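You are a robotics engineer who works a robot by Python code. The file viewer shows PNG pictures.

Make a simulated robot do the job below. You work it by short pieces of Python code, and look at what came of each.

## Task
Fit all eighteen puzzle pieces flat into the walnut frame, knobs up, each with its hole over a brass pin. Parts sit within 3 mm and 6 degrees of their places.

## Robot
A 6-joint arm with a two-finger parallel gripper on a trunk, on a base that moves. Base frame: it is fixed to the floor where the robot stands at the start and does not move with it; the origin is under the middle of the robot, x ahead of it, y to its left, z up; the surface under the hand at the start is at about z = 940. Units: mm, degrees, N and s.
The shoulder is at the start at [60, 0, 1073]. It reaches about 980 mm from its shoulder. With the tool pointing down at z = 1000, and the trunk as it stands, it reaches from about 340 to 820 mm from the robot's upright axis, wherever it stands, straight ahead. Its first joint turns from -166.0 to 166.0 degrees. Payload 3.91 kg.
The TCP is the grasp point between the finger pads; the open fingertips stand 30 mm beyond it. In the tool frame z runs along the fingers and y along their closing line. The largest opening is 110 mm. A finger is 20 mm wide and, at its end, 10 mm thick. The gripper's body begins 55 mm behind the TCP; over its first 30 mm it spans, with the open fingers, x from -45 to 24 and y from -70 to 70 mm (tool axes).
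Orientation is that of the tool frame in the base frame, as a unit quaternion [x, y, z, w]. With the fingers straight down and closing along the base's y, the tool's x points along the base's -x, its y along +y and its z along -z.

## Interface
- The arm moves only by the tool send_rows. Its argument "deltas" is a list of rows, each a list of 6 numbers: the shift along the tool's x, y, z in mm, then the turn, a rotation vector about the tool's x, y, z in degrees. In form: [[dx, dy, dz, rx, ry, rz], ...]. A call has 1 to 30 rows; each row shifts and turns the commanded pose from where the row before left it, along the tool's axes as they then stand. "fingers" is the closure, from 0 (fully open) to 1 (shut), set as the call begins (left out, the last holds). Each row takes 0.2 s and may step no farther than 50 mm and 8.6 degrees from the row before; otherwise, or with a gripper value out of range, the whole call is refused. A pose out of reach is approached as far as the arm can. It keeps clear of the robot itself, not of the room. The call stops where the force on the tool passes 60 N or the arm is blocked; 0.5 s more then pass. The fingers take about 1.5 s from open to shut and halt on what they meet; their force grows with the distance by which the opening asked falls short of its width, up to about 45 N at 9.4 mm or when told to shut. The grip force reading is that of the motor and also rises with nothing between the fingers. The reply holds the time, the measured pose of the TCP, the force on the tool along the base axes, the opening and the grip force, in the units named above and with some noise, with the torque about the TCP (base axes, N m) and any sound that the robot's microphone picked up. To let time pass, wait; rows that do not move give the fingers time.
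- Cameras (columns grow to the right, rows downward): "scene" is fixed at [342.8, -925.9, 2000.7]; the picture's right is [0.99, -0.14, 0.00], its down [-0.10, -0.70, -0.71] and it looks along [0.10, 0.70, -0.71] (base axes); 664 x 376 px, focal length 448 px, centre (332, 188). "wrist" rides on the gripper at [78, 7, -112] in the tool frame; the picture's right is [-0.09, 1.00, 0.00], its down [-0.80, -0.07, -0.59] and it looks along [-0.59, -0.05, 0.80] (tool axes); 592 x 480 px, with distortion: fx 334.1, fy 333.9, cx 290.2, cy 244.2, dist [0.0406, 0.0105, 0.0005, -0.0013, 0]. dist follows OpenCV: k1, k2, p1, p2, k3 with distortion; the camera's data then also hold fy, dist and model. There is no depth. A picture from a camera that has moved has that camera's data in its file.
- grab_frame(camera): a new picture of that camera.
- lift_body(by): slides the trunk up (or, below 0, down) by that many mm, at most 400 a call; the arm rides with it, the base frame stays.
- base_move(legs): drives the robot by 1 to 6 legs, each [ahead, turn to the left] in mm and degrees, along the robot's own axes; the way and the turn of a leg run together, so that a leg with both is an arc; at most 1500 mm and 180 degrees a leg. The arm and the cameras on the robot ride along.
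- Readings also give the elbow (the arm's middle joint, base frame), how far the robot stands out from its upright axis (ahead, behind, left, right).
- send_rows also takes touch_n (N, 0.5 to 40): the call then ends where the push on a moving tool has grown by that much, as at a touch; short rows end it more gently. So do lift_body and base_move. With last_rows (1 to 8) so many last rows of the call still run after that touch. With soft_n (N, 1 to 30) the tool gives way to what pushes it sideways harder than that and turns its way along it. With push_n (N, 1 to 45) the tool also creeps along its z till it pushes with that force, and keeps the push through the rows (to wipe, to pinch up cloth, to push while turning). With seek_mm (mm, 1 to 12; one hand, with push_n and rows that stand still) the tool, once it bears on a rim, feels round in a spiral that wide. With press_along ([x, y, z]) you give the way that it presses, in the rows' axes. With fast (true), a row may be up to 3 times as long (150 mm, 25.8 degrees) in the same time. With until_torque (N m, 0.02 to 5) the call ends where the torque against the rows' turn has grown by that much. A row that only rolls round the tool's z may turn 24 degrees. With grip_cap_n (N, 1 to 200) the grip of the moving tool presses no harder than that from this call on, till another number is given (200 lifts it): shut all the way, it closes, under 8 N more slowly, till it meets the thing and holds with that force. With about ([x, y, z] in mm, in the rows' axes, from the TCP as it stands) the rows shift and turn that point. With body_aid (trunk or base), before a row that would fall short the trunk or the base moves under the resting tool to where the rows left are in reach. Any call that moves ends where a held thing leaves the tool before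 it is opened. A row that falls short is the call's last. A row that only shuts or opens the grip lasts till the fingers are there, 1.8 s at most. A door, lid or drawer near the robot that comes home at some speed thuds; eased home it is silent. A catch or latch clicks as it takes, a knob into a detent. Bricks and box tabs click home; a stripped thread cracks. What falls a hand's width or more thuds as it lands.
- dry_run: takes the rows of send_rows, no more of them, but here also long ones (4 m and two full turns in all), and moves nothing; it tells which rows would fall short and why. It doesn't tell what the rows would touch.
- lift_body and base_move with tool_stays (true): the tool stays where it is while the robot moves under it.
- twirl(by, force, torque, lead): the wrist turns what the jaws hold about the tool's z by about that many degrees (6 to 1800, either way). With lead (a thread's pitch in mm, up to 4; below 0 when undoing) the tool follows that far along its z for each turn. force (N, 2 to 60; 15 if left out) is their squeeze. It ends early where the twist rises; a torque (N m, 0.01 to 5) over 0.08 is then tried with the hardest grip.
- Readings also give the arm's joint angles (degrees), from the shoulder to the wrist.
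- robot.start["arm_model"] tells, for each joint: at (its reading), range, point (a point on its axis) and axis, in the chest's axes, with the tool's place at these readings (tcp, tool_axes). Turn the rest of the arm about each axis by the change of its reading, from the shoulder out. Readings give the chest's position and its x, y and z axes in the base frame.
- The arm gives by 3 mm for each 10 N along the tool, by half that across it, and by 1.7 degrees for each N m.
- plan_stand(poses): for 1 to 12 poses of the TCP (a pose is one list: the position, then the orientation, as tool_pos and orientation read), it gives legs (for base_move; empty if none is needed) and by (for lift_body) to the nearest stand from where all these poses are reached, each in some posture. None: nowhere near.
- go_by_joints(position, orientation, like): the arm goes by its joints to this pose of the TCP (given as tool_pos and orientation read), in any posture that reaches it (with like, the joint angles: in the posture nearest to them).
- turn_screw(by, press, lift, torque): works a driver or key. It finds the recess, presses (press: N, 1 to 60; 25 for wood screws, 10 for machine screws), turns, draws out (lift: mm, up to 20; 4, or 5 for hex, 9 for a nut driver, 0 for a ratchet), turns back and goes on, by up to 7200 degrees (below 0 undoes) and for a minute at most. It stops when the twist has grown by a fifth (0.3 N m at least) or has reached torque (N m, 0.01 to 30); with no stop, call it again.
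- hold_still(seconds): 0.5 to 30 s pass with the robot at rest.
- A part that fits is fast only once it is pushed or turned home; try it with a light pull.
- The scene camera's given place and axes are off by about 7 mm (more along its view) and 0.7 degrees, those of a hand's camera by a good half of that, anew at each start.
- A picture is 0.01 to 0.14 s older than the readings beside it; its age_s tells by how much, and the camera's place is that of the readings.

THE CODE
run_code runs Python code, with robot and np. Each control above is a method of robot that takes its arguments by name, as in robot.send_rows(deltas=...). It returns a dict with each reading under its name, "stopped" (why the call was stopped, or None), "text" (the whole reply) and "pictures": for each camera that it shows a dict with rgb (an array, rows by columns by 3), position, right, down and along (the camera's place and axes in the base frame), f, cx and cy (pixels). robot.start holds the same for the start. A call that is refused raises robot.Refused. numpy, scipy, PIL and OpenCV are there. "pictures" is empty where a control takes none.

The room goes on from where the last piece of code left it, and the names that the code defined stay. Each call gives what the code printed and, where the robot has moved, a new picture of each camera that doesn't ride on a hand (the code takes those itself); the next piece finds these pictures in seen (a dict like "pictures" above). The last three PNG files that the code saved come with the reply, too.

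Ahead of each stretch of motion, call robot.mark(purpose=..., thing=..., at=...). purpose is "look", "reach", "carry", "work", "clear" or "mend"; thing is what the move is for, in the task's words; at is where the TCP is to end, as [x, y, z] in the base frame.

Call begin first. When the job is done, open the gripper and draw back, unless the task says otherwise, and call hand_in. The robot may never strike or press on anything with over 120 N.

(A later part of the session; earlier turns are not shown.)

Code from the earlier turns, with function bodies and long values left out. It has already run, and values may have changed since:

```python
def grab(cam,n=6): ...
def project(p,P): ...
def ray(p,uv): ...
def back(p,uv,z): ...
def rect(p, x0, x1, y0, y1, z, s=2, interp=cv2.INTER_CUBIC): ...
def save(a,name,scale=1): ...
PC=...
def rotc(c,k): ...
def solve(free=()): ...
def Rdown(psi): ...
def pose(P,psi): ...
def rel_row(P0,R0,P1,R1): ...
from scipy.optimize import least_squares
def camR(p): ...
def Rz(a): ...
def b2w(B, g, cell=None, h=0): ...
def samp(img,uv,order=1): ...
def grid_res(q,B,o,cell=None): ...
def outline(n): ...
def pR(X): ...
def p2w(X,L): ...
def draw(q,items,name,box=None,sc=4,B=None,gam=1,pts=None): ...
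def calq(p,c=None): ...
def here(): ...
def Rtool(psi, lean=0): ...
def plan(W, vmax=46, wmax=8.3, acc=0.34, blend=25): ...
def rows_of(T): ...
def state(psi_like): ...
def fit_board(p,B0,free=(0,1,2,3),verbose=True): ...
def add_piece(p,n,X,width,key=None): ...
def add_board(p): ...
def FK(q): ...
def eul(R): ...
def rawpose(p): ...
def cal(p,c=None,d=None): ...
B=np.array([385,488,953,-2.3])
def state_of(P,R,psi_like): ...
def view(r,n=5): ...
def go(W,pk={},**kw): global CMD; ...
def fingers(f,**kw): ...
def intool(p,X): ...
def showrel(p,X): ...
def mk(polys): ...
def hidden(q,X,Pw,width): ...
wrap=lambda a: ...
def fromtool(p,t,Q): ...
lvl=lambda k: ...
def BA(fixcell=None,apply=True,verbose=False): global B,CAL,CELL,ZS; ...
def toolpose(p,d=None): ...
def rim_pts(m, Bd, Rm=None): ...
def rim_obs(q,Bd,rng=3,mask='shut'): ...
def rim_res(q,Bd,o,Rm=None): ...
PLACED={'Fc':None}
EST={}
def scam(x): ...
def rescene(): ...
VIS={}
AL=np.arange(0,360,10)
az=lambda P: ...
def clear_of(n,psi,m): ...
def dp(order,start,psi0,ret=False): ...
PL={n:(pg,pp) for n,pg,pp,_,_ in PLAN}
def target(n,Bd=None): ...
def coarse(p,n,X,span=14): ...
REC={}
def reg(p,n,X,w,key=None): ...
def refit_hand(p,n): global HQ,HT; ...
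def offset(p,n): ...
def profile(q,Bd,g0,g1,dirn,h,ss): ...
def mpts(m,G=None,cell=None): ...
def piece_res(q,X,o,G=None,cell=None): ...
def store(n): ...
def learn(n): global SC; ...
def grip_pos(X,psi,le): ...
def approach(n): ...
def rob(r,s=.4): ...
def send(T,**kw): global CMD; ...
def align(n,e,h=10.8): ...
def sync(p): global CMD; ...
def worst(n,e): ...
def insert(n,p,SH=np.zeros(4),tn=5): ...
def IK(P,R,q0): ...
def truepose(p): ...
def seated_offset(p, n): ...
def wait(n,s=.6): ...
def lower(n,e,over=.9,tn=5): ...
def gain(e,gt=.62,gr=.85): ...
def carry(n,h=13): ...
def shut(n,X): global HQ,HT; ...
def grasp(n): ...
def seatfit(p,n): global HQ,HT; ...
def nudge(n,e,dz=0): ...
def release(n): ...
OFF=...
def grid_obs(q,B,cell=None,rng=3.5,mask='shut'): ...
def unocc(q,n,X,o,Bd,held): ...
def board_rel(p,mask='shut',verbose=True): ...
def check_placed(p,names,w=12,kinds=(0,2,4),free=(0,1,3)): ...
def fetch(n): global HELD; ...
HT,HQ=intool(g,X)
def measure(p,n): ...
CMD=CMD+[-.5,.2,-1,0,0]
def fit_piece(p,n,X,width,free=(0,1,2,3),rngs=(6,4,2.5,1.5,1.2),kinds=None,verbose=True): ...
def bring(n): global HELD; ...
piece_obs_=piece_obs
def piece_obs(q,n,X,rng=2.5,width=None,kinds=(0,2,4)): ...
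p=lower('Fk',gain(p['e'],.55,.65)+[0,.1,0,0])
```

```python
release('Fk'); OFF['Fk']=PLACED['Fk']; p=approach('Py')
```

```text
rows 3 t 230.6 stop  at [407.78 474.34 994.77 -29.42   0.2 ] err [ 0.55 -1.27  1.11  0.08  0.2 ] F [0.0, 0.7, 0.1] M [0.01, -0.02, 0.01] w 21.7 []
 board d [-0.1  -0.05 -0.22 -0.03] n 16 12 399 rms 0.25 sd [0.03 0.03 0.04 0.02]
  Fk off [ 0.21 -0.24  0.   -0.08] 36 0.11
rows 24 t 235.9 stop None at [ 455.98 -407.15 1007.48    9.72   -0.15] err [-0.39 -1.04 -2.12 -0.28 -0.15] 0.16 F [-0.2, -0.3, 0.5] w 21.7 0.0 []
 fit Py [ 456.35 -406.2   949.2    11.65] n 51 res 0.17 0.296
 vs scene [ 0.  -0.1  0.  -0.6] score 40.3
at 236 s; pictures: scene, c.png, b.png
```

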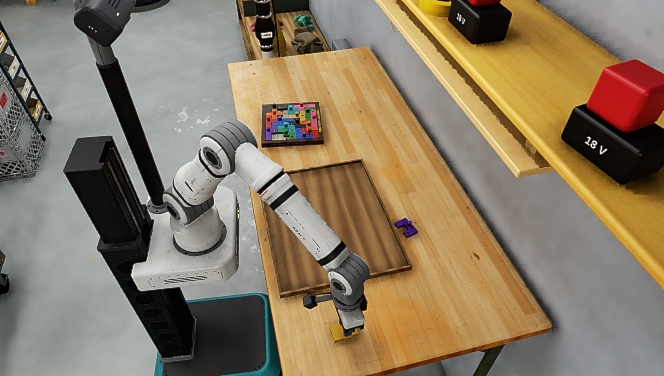

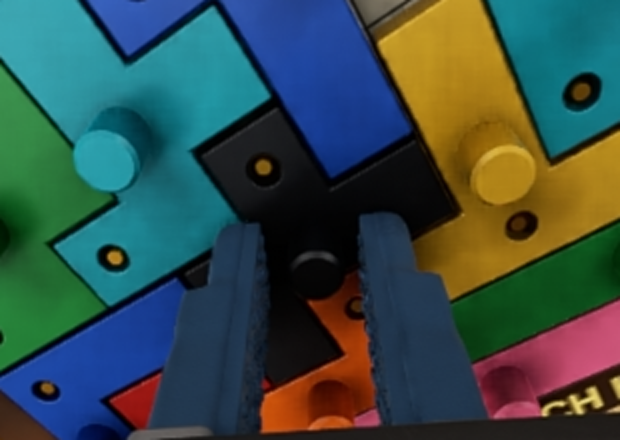

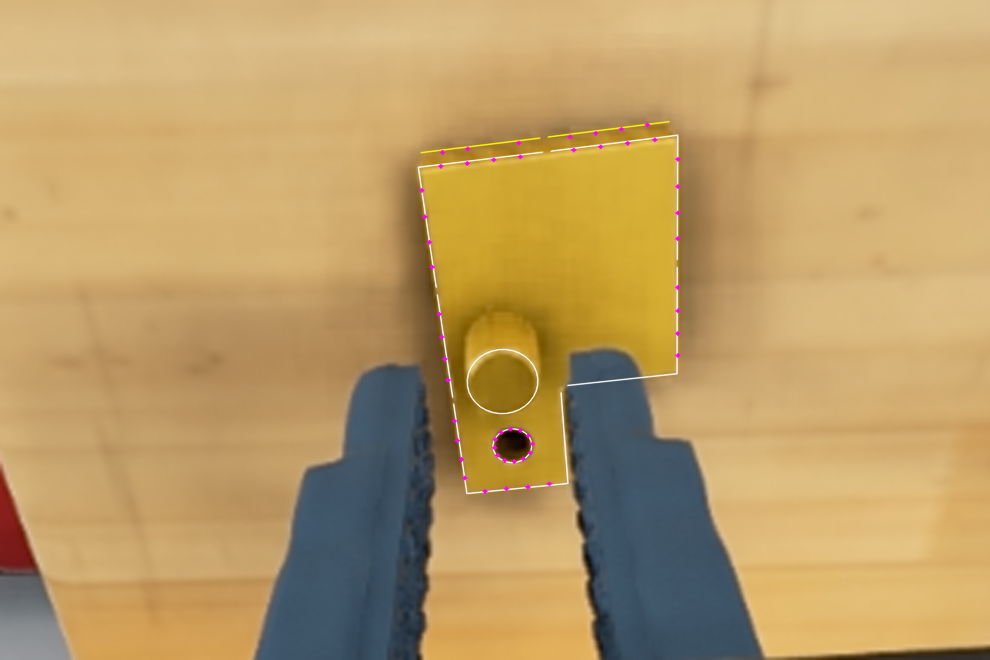

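```python
p=bring('Py')
```

```text
rows 4 t 237.0 stop None at [ 455.43 -405.56  982.73    9.69   -0.16] err [-1.16  0.11 -0.93 -0.31 -0.16] 0.21 F [-0.4, -0.5, 0.0] w 21.7 0.1 []
   in tool [-0.56 -0.26 33.63] [ 2.08 -0.16 -0.21]
fingers t 238.1 None at [ 455.96 -405.51  983.35    9.73    0.18] -0.08 F [-0.1, -0.3, 0.7] w 11.7 26.3
 fit Py [ 457.   -405.44  949.1    12.11] n 39 res 0.275 0.295
   in tool [-0.93 -0.06 34.25] [2.38 0.18 0.08]
 fit Py [ 456.74 -405.52  949.67   12.14] n 39 res 0.209 0.271
rows 26 t 243.6 stop  at [ 334.63  390.17 1009.78   -5.04   -0.14] err [-0.9  -0.38 -1.48 -0.17 -0.14] F [-0.4, -0.4, -0.7] M [-0.04, 0.01, -0.01] w 11.7 []
 in-hand refit [-0.07 -0.02  0.38  0.03] this picture alone [ 0.05  0.03 -0.01] 31 0.18
 board d [-0.29  0.01 -0.59 -0.02] n 3 5 328 rms 0.22 sd [0.08 0.08 0.1  0.05]
 offset to place [  0.73   0.38 -13.48   0.28] tilt [0.14 0.3 ]
  Fc off [-0.13  0.1   0.   -0.09] 55 0.13
  Nb off [ 0.02 -0.02  0.    0.09] 56 0.14
  W off [-0.07  0.58  0.    0.21] 25 0.13
  T off [0.24 0.32 0.   0.13] 22 0.07
  Pc off [-0.12 -0.12  0.   -0.61] 21 0.11
  Yr off [-0.46  0.55  0.    0.08] 45 0.08
  Np off [-0.08  0.3   0.    0.03] 45 0.06
  Fk off [0.18 0.12 0.   0.16] 34 0.09
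at 244 s; pictures: scene, b.png, a.png
```

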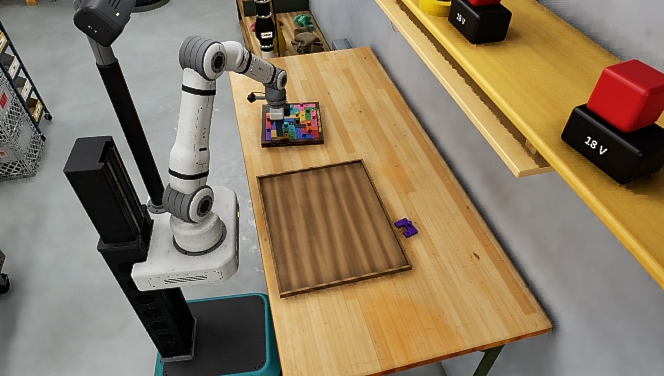

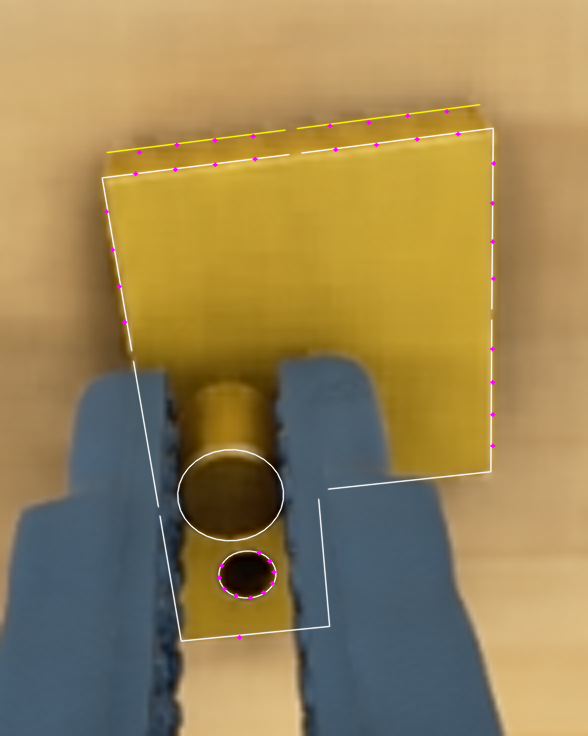

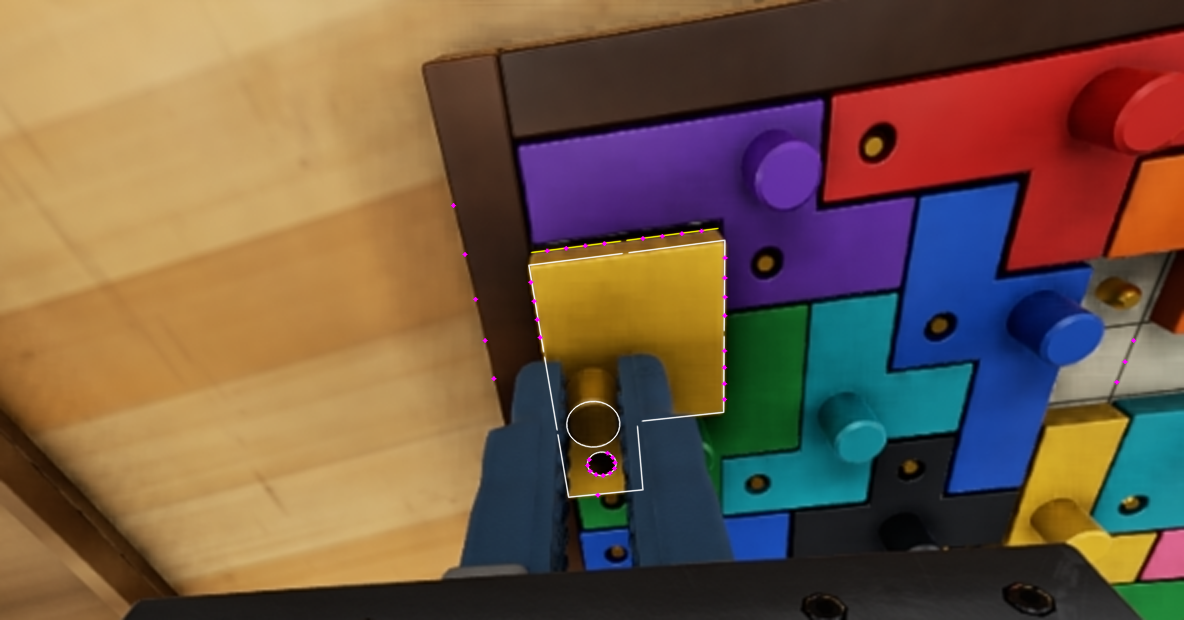

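```python
p=lower('Py',gain(p['e'],.55,.6)+[-.1,.2,0,0]); e=seatfit(p,'Py')
n='U'
for pg in range(-60,61,5):
    pp=pg+wrap(target(n)[3]-EST[n][3]); print(pg,round(pp),round(min(clear_of(n,pp,m) for m in PC if m!=n),1),round(np.interp((pg-EST[n][3])%360,np.r_[AL,360],np.r_[VIS[n],VIS[n][0]]),2),end=' | ')
```

```text
radial/tangential 0.73 -0.38
rows 6 t 245.2 stop  at [335.63 390.82 997.29  -4.97  -0.13] err [-0.22 -0.17  0.41 -0.32 -0.13] F [-0.2, 0.8, -0.3] M [0.0, 0.04, -0.01] w 11.7 []
 board d [-0.65  0.35  0.07  0.01] n 2 5 293 rms 0.22 sd [0.08 0.07 0.09 0.05]
 offset to place [-0.59  0.02 -0.34  0.23] tilt [0.2 0.3]
 moved in hand [-0.04  0.02 -0.03] 31
 seat fit e [-0.62 -0.03 -0.34  0.27] worst 0.74 31 0.13
-60 -85 3.1 0.83 | -55 -80 1.5 0.73 | -50 -75 0.3 0.64 | -45 -70 -0.0 0.58 | -40 -65 0.6 0.57 | -35 -60 1.3 0.55 | -30 -55 1.8 0.53 | -25 -50 2.0 0.52 | -20 -45 2.0 0.52 | -15 -40 1.8 0.51 | -10 -35 1.4 0.51 | -5 -30 0.7 0.51 | 0 -25 0.0 0.5 | 5 -20 0.2 0.5 | 10 -15 1.3 0.49 | 15 -10 2.9 0.5 | 20 -5 4.8 0.52 | 25 0 6.7 0.53 | 30 5 8.5 0.55 | 35 10 10.1 0.57 | 40 15 11.5 0.58 | 45 20 12.6 0.59 | 50 25 13.6 0.6 | 55 30 14.3 0.61 | 60 35 14.8 0.61 |
at 245 s; pictures: scene, b.png
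```

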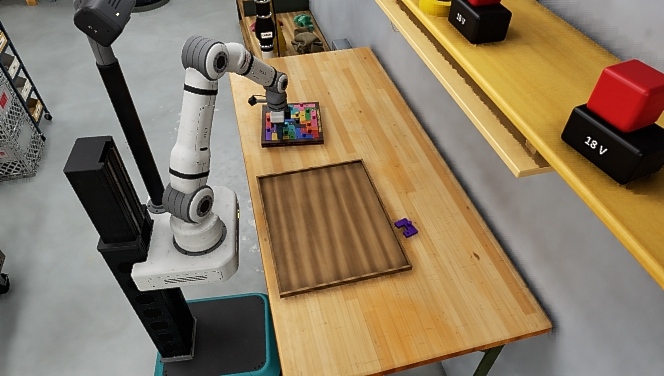

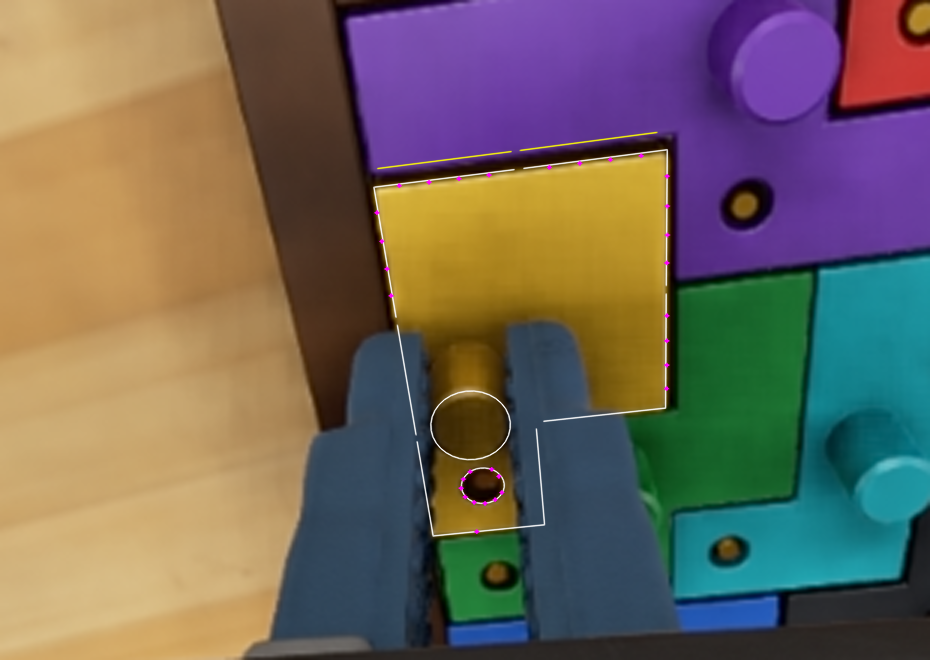

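```python
PL['U']=(38,13)
release('Py'); OFF['Py']=PLACED['Py']; p=approach('U')
```

```text
fingers t 245.7 None at [335.63 390.79 996.75  -4.97  -0.16] 0.06 F [-0.1, -1.0, 0.3] w 21.9 0.1
 board d [-0.74  0.23 -0.43  0.01] n 2 4 286 rms 0.24 sd [0.08 0.08 0.1  0.05]
  Py off [ 0.61 -0.03  0.   -0.45] 43 0.11
rows 18 t 249.9 stop None at [ 706.76  -81.06 1010.99   37.6     0.23] err [-1.1  -3.09  1.39 -0.4   0.23] -0.07 F [-0.5, 0.0, -0.5] w 21.9 0.0 []
 fit U [708.7  -78.16 948.36  22.7 ] n 59 res 0.095 0.178
 vs scene [ 0.7 -0.3  0.  -0.1] score 53.0
at 250 s; pictures: scene, c.png, b.png
```

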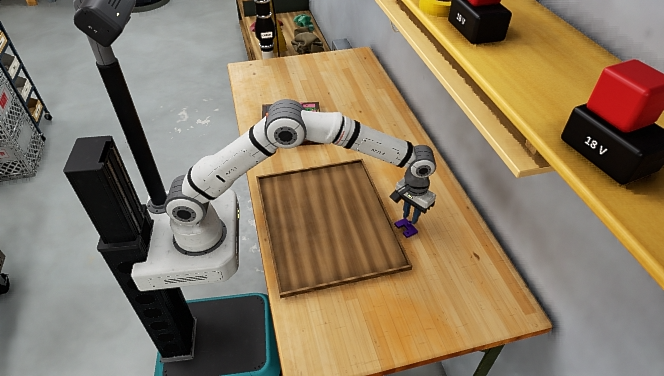

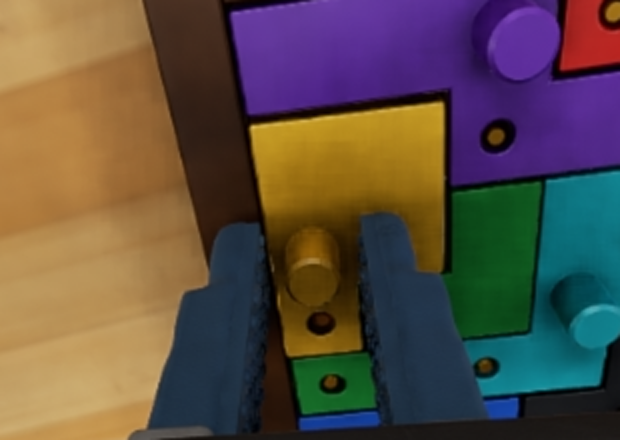

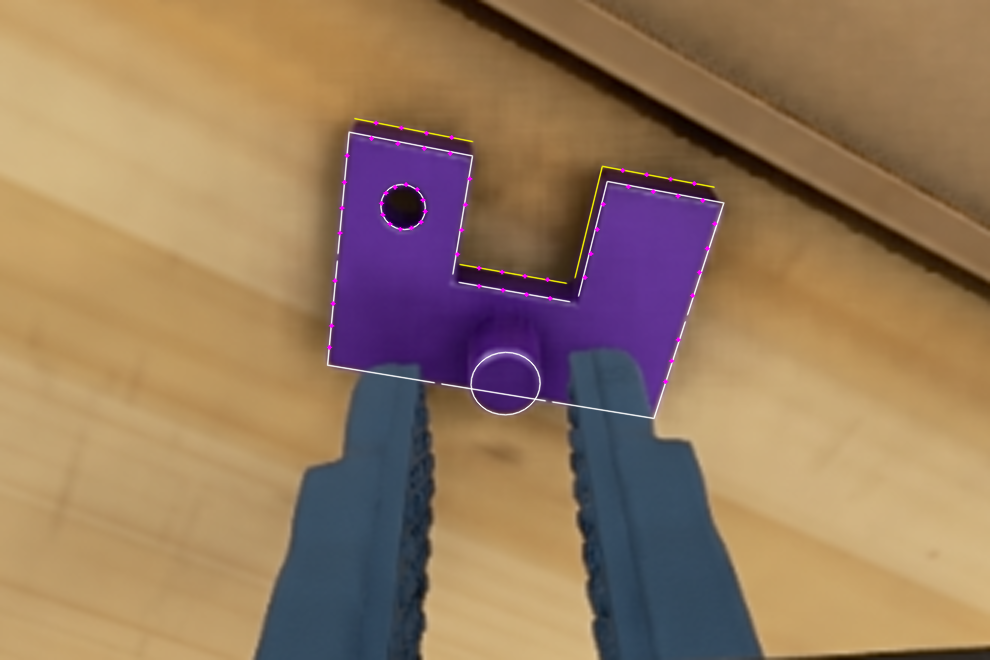

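```python
p=bring('U')
```

```text
rows 4 t 251.1 stop None at [707.89 -77.34 981.13  37.6    0.22] err [-1.17 -0.61 -0.77 -0.4   0.22] -0.03 F [-0.6, 0.5, 0.7] w 21.9 0.2 []
   in tool [ 0.45 -0.47 32.03] [-14.96   0.22   0.03]
fingers t 252.0 None at [708.3  -77.22 981.09  37.6    0.14] -0.02 F [1.0, -0.5, 0.0] w 12.1 26.0
 fit U [707.85 -77.48 949.1   22.52] n 63 res 0.127 0.342
   in tool [ 0.6   0.07 31.99] [-15.07   0.14   0.02]
 fit U [708.21 -77.31 947.93  22.6 ] n 63 res 0.098 0.174
rows 24 t 257.0 stop  at [ 365.56  543.97 1009.26   12.72   -0.16] err [ 0.09 -0.24  0.26  0.14 -0.16] F [0.3, -0.7, -0.4] M [0.01, -0.03, 0.01] w 12.1 []
 in-hand refit [ 0.14  0.07 -0.43  0.06] this picture alone [0.   0.02 0.06] 49 0.21
 board d [-0.32 -0.46 -0.35 -0.01] n 0 11 472 rms 0.22 sd [0.06 0.04 0.08 0.04]
 offset to place [ -0.44  -0.29 -14.18  -0.07] tilt [0.11 0.33]
  Fc off [-0.12 -0.05  0.    0.05] 56 0.14
  Zr off [0.32 0.27 0.   0.37] 49 0.09
  Nb off [ 0.08 -0.17  0.    0.01] 48 0.08
  V off [ 0.41 -0.38  0.   -0.05] 30 0.12
  Zo off [0.08 0.35 0.   0.25] 31 0.06
  W off [0.2  0.48 0.   0.31] 27 0.05
  Lk off [-0.36  0.66  0.   -0.74] 39 0.2
  X off [ 0.02  0.37  0.   -0.06] 44 0.17
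  Yr off [-0.68  0.22  0.    0.2 ] 21 0.09
  Np off [-0.12  0.14  0.    0.03] 31 0.1
  Fk off [ 0.23 -0.14  0.   -0.1 ] 41 0.07
at 257 s; pictures: scene, b.png, a.png
```

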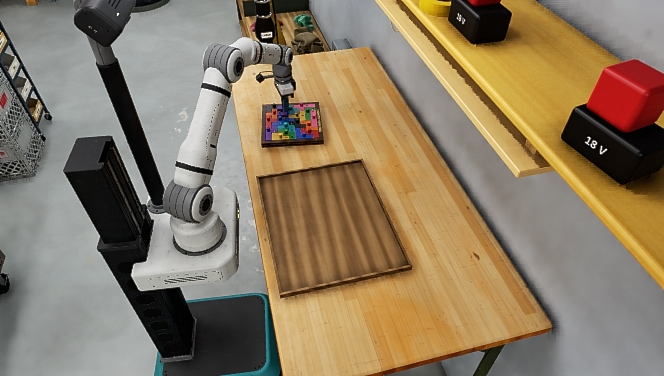

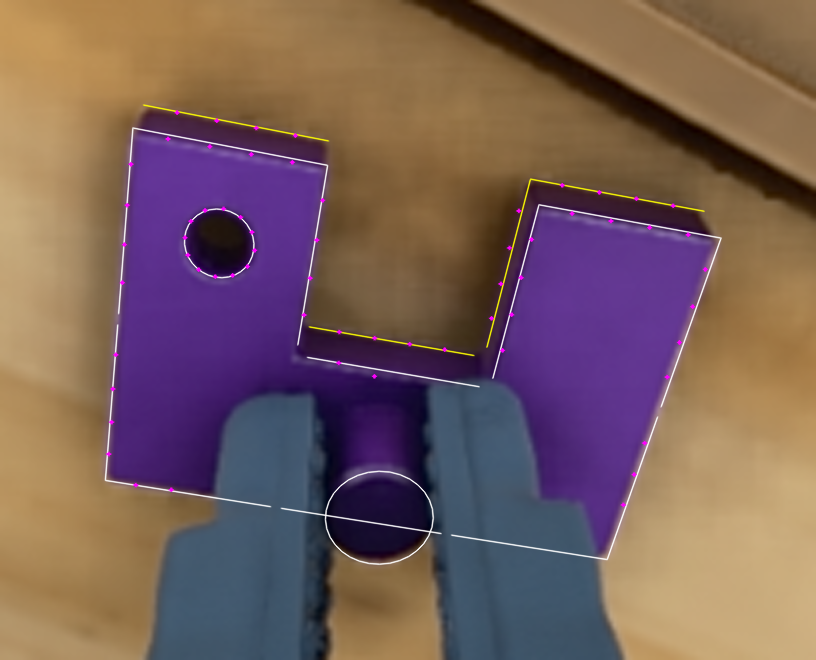

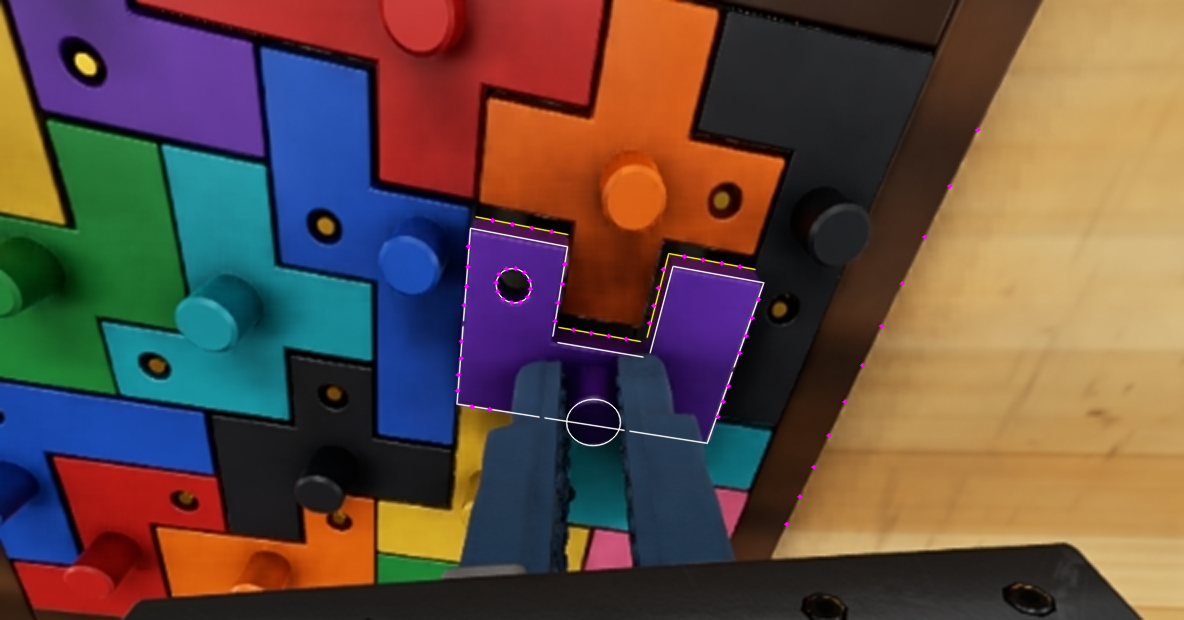

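```python
p=lower('U',gain(p['e'],.55,.6)+[-.2,.25,0,0]); e=seatfit(p,'U')
```

```text
radial/tangential -0.47 0.25
rows 6 t 259.1 stop stopped in row 6: the force on the tool changed by at [365.09 543.31 994.75  12.69  -0.13] err [ 0.08 -0.97  0.83  0.16 -0.13] F [0.1, 0.0, 1.0] M [-0.02, 0.0, 0.01] w 12.1 []
 board d [-0.68 -0.38 -1.01 -0.03] n 0 10 427 rms 0.24 sd [0.06 0.04 0.07 0.04]
 offset to place [-0.33  0.49 -0.34 -0.05] tilt [0.04 0.29]
 moved in hand [-0.01  0.1   0.18] 45
 seat fit e [-0.43  0.37 -0.34 -0.22] worst 0.69 45 0.09
at 259 s; pictures: scene, b.png
```

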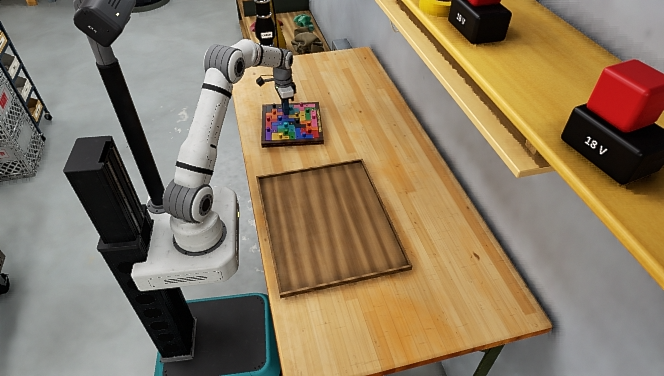

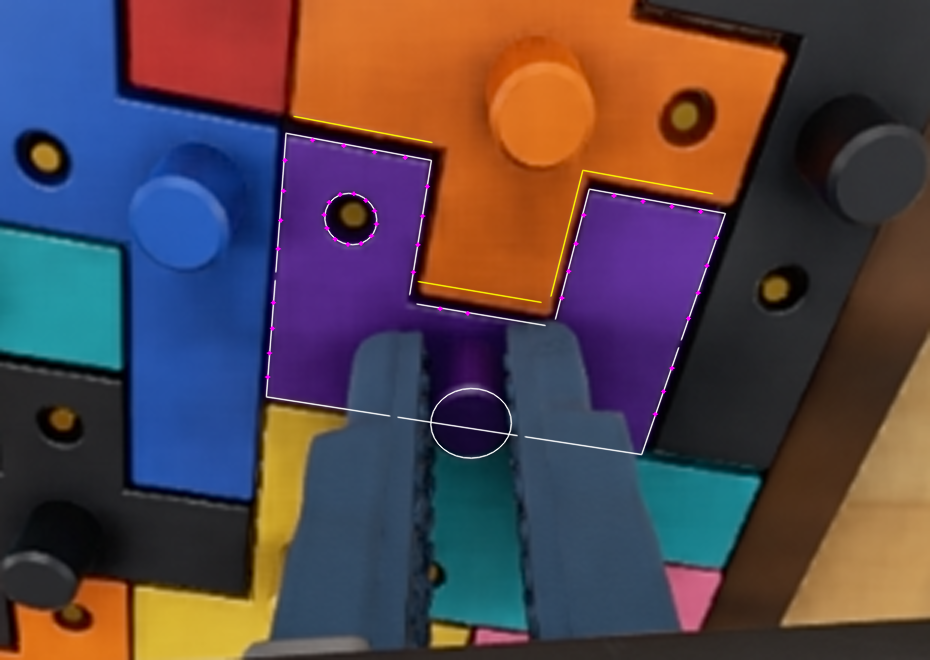

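```python
release('U'); OFF['U']=PLACED['U']
robot.mark(purpose='clear',thing='walnut frame with the finished puzzle',at=[395,495,1170])
go([CMD+[0,0,50,0,0]])
p=go([[395,495,1170,0,0]],fingers=0.0)
save(p['rgb'][0:290,100:490],'a.png',3.5)
q=calq(p); X=B.copy()
for rng in(3,2):
    ro=rim_obs(q,X,rng,None); ro=ro[ro[:,4]==1]
    X=least_squares(lambda x:np.r_[rob(rim_res(q,x,ro),.3)/.3,(x-B)/[.7,.7,.6,.1]],X).x
p['Bv']=X; print('frame shift',(X-B).round(2),len(ro))
check_placed(p,list(PC),110)
S1=grab('scene',8); save(S1['rgb'][80:170,240:350],'b.png',8)
save(rect(q,255,515,350,625,963,4),'c.png')
```

```text
fingers t 259.8 None at [365.75 543.44 994.33  12.21  -0.17] 0.12 F [0.0, -0.4, -1.2] w 22.0 0.1
 board d [-0.26 -0.31 -0.83 -0.01] n 0 10 420 rms 0.24 sd [0.06 0.04 0.07 0.04]
  U off [ 0.45 -0.39  0.    0.23] 45 0.13
rows 3 t 260.9 stop None at [ 366.84  543.3  1046.32   12.25   -0.12] err [ 1.83 -0.98  1.57 -0.28 -0.12] 0.13 F [0.8, 0.9, -0.3] w 22.0 0.1 []
rows 6 t 262.6 stop None at [ 397.06  494.79 1171.65   -0.22   -0.13] err [ 2.06 -0.21  1.65 -0.22 -0.13] 0.22 F [-0.1, 0.8, -0.4] w 109.7 0.0 []
frame shift [ 0.07 -0.02 -0.39  0.02] 46
  Nb off [-0.15 -0.01  0.   -0.01] 44 0.24
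  Fc off [-0.22  0.14  0.   -0.27] 46 0.17
  Fk off [ 1.38 -1.37  0.   -0.25] 39 0.22
  I off [-0.26  0.39  0.   -0.02] 50 0.11
  Zr off [0.02 0.29 0.   0.41] 46 0.08
  Zo off [0.2  0.33 0.   0.56] 50 0.13
  V off [ 1.17 -0.46  0.   -0.44] 42 0.22
  Lg off [ 0.38 -0.55  0.    0.94] 48 0.23
  Lk off [-0.78  0.04  0.    0.75] 31 0.35
  Yp off [-0.35  0.37  0.   -0.16] 43 0.13
  W off [-0.18  0.7   0.    0.07] 37 0.11
  U off [ 0.88 -0.61  0.   -0.37] 48 0.39
  Pc off [ 0.58  0.37  0.   -2.11] 32 0.21
  Py off [ 0.3   0.06  0.   -0.25] 33 0.05
  T off [ 0.15  0.19  0.   -0.04] 56 0.09
at 263 s; pictures: scene, a.png, b.png, c.png
```

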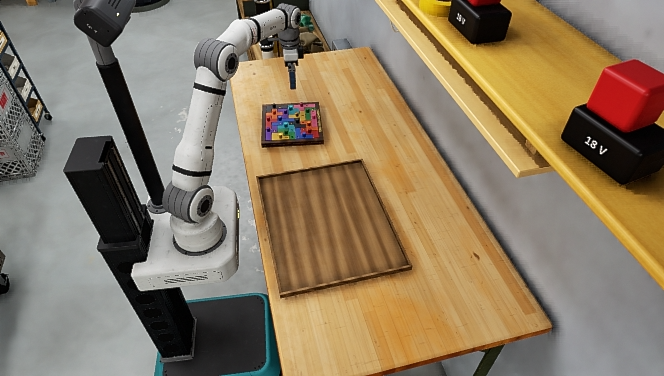

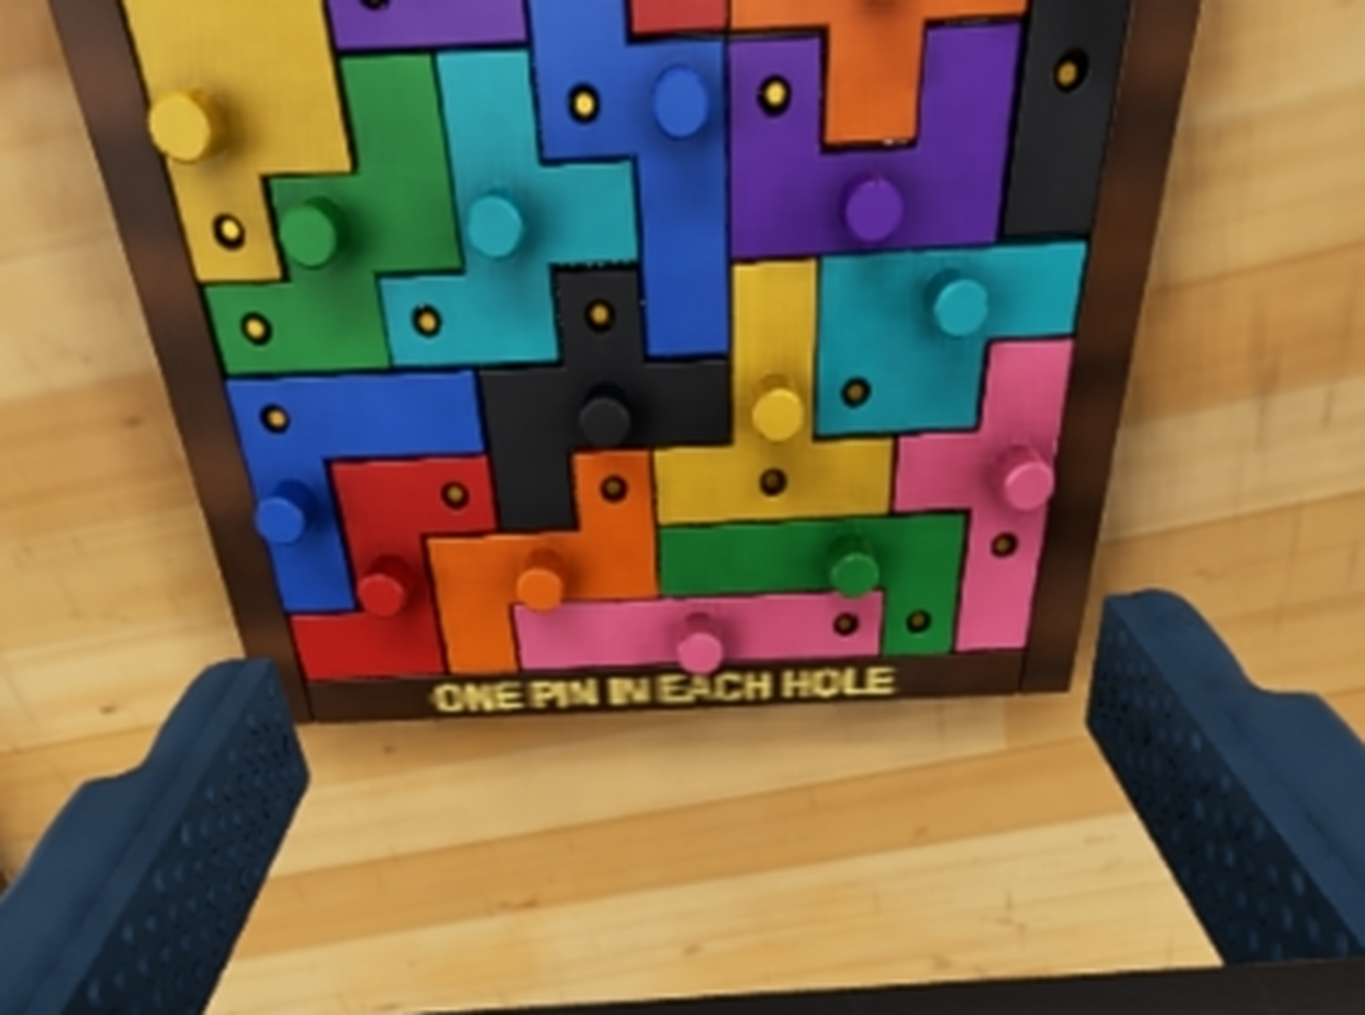

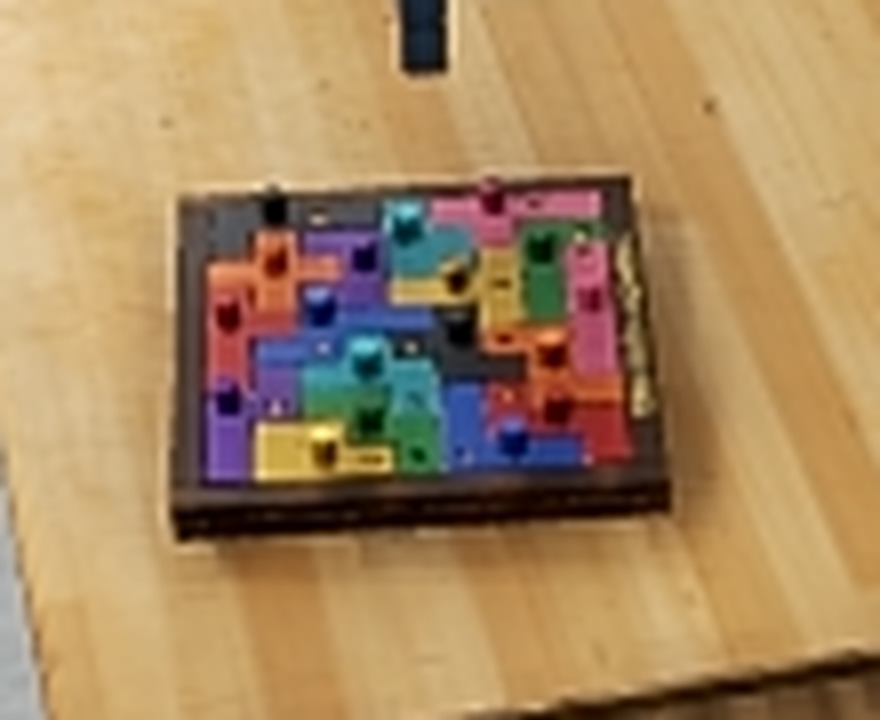

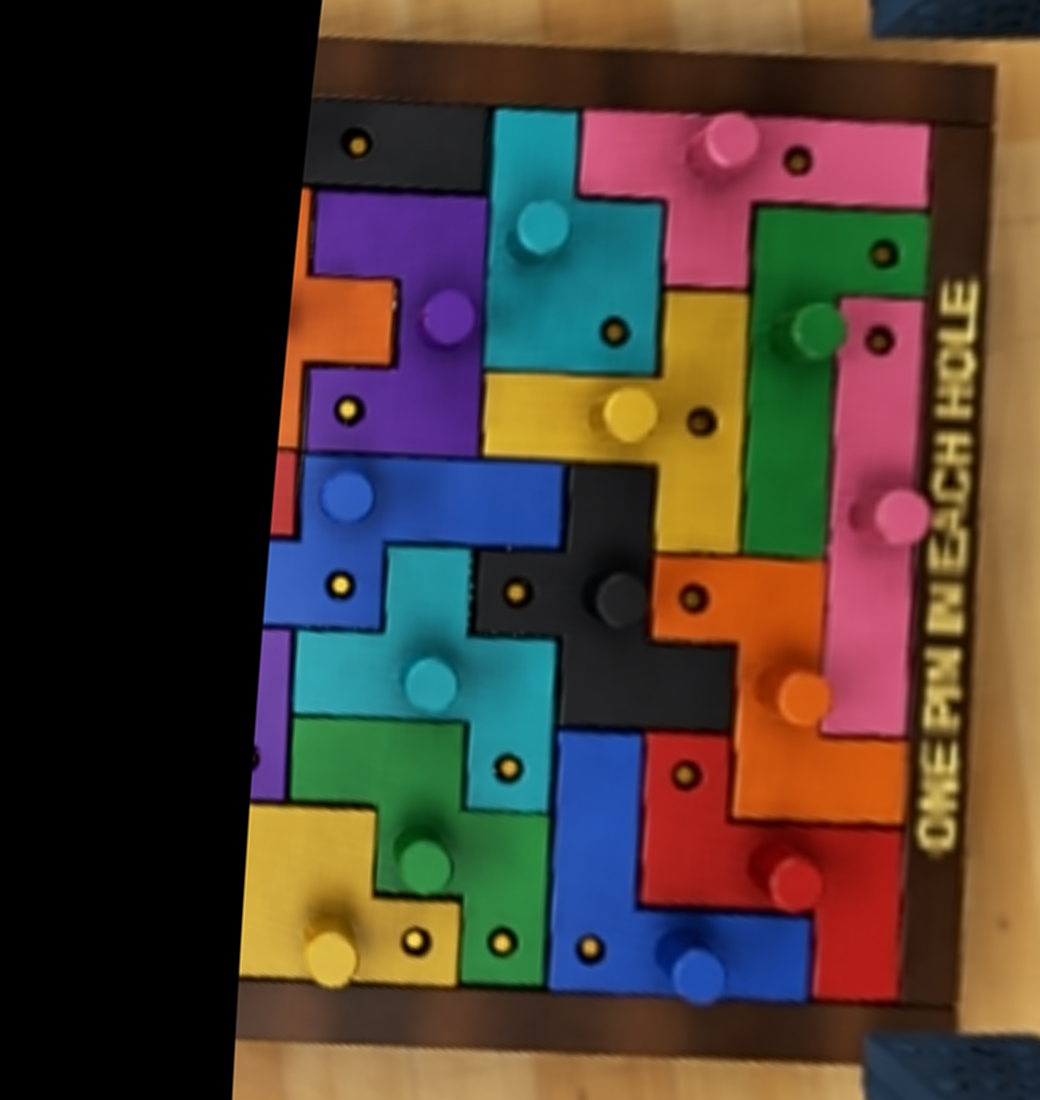

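Request:
hand_in()

```text
Handed in.
```

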